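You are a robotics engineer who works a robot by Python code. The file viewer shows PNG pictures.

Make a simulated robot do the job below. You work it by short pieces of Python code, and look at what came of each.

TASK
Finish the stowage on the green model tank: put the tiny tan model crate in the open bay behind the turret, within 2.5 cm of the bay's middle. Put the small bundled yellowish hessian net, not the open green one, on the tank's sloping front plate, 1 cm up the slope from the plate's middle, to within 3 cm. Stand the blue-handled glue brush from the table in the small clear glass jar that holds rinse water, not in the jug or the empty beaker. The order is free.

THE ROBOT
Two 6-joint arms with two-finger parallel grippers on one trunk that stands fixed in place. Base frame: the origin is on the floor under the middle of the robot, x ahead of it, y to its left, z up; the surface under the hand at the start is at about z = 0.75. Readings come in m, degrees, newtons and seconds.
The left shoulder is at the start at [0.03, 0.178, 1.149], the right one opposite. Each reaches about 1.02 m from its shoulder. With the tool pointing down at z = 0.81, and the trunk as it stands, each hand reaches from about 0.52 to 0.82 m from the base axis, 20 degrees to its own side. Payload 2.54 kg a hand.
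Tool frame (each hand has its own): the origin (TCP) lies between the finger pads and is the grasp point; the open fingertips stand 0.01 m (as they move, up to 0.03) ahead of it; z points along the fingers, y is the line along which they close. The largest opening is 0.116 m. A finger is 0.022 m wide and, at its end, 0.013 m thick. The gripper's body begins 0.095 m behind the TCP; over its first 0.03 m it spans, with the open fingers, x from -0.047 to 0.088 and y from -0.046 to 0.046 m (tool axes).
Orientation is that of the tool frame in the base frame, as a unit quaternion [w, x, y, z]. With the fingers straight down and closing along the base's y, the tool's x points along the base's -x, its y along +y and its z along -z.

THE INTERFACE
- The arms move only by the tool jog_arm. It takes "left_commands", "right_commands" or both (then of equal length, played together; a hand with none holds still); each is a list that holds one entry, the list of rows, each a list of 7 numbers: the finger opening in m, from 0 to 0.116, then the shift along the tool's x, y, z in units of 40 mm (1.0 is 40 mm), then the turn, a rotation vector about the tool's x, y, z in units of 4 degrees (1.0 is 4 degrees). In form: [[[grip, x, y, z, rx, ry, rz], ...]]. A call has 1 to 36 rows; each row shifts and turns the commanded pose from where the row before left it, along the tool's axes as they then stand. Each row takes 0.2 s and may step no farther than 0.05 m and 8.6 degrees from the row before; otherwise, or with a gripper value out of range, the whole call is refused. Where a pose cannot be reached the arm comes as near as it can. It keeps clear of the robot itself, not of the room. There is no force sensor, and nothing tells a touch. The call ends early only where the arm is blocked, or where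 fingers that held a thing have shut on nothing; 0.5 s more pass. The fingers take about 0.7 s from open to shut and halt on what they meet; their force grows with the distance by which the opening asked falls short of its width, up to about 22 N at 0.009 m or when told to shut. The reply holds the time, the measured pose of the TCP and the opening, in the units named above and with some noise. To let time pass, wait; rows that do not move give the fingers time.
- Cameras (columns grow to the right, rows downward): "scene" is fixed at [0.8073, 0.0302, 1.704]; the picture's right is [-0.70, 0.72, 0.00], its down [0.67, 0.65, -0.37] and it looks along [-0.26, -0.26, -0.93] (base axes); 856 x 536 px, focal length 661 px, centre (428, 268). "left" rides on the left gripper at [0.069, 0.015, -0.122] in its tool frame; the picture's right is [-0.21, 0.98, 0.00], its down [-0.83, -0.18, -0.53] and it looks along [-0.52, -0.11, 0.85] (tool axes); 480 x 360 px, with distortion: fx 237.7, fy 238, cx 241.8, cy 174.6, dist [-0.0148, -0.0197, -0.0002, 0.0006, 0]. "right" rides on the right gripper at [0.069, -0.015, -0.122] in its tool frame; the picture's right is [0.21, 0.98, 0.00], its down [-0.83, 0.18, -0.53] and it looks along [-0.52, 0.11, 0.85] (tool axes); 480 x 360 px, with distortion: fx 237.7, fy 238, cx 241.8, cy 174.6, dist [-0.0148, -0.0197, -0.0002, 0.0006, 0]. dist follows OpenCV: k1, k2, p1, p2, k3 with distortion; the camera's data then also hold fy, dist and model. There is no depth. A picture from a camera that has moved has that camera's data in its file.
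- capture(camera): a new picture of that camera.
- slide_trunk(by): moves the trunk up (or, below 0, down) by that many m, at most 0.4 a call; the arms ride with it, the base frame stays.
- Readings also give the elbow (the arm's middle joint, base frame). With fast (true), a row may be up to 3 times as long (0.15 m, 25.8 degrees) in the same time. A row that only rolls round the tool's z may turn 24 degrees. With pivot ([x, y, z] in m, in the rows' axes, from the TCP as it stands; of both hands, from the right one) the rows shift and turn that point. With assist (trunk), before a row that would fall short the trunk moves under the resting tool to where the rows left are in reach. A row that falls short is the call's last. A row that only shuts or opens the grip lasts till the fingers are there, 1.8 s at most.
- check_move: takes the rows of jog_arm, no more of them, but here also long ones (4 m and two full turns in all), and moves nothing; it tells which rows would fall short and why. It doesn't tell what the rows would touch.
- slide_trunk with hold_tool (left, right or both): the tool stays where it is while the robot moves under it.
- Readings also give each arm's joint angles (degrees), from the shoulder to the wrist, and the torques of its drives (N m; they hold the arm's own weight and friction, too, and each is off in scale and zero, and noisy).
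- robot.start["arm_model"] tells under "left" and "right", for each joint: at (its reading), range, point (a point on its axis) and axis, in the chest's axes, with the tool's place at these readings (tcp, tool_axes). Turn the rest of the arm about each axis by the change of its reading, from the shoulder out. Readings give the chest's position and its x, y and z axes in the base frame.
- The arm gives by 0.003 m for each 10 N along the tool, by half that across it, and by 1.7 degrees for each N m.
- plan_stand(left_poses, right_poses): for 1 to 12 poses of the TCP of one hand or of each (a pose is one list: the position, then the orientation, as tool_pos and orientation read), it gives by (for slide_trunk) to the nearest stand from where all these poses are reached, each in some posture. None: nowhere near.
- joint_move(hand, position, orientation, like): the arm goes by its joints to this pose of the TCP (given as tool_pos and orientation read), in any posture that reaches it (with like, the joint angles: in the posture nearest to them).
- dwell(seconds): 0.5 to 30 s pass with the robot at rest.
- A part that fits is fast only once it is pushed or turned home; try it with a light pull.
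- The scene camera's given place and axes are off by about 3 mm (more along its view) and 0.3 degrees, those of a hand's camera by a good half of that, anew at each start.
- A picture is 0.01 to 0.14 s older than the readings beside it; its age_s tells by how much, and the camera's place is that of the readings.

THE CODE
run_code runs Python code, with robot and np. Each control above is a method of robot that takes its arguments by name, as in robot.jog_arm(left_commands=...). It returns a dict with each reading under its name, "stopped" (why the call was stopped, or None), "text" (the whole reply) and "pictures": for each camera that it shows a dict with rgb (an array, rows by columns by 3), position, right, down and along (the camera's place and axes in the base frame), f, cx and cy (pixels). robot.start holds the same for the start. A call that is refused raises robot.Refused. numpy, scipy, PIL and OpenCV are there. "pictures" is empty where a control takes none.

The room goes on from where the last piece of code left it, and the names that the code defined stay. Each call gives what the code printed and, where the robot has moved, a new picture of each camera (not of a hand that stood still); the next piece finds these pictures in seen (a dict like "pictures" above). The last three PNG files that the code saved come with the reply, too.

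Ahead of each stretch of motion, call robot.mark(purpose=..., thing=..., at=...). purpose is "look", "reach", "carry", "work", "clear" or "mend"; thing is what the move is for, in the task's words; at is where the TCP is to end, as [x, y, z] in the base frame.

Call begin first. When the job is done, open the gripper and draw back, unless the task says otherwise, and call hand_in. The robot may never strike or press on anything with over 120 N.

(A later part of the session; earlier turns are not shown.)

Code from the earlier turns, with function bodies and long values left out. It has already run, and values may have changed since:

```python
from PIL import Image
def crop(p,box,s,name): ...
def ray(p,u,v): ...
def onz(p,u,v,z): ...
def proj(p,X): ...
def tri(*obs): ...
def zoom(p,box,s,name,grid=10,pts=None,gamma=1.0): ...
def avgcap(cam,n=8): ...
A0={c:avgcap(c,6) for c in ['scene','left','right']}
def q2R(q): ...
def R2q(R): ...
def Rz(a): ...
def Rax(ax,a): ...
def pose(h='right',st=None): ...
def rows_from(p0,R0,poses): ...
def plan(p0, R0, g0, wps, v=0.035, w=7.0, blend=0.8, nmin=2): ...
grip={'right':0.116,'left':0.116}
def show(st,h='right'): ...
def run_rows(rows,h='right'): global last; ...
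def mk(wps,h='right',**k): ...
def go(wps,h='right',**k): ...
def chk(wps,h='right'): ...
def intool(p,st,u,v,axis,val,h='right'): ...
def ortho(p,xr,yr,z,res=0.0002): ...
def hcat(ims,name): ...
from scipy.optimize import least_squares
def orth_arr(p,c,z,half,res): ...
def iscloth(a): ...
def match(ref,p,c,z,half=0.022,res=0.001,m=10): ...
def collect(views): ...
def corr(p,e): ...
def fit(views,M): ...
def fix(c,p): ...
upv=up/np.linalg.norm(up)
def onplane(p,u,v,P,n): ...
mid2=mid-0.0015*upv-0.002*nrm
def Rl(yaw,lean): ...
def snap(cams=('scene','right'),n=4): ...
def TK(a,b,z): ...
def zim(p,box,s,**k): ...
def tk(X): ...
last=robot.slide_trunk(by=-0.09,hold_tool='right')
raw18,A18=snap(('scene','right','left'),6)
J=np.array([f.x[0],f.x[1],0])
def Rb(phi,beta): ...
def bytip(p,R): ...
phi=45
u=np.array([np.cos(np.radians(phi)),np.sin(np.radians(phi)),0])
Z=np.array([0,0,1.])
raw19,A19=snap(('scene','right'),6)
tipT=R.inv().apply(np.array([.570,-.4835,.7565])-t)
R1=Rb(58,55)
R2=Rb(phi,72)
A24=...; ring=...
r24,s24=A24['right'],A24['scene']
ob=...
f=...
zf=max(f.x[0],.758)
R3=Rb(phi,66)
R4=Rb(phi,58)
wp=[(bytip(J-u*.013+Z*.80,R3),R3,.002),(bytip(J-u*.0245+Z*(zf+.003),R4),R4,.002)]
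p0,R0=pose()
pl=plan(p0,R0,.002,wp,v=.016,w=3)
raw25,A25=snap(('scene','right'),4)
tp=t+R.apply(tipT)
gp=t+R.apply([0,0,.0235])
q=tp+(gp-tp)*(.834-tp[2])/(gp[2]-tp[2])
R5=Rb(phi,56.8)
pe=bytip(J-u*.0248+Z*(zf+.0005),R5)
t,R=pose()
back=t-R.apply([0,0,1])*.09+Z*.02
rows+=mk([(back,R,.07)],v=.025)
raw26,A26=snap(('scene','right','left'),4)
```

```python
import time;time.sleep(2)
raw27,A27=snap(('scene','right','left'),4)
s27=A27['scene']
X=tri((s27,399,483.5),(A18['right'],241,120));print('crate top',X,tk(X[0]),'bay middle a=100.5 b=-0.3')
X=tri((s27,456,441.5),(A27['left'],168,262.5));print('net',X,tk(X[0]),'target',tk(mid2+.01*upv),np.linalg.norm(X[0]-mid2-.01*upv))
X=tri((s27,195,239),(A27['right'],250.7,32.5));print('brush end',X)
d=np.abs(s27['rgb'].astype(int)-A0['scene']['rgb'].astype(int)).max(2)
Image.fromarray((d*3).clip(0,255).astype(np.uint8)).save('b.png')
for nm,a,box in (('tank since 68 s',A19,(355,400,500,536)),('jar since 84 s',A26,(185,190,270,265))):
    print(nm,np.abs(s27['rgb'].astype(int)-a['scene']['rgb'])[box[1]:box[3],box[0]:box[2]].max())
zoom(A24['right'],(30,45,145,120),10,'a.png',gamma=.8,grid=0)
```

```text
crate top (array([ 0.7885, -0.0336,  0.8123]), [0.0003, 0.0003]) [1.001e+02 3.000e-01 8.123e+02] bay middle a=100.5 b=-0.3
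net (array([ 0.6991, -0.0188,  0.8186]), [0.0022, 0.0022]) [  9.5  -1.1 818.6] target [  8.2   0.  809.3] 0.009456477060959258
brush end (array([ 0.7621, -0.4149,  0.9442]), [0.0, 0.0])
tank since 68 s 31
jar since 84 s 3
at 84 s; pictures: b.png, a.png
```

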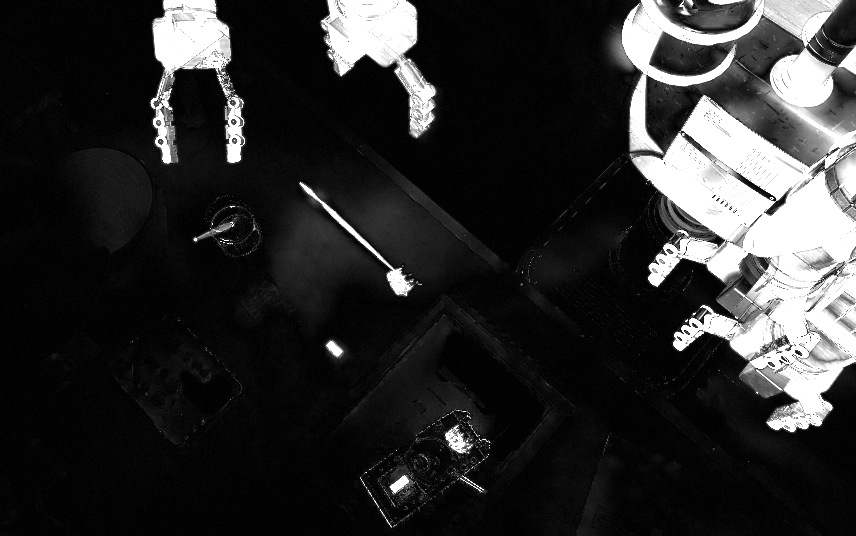

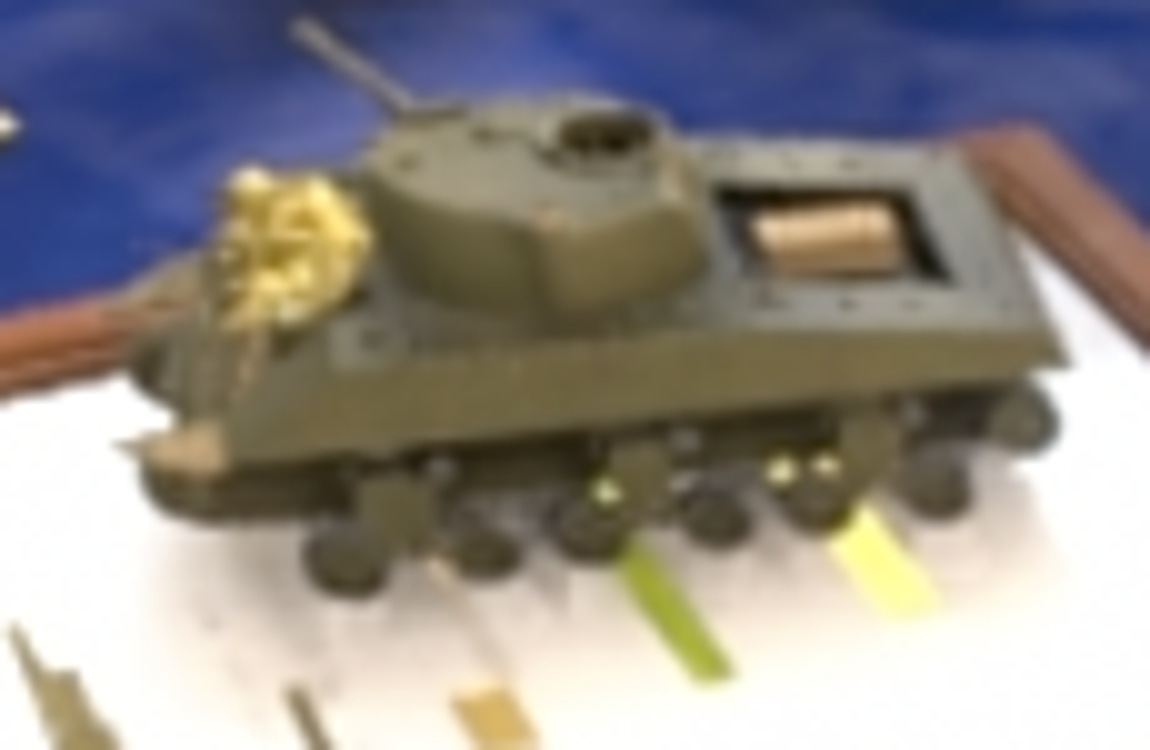

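Request:
hand_in()

```text
Handed in.
```

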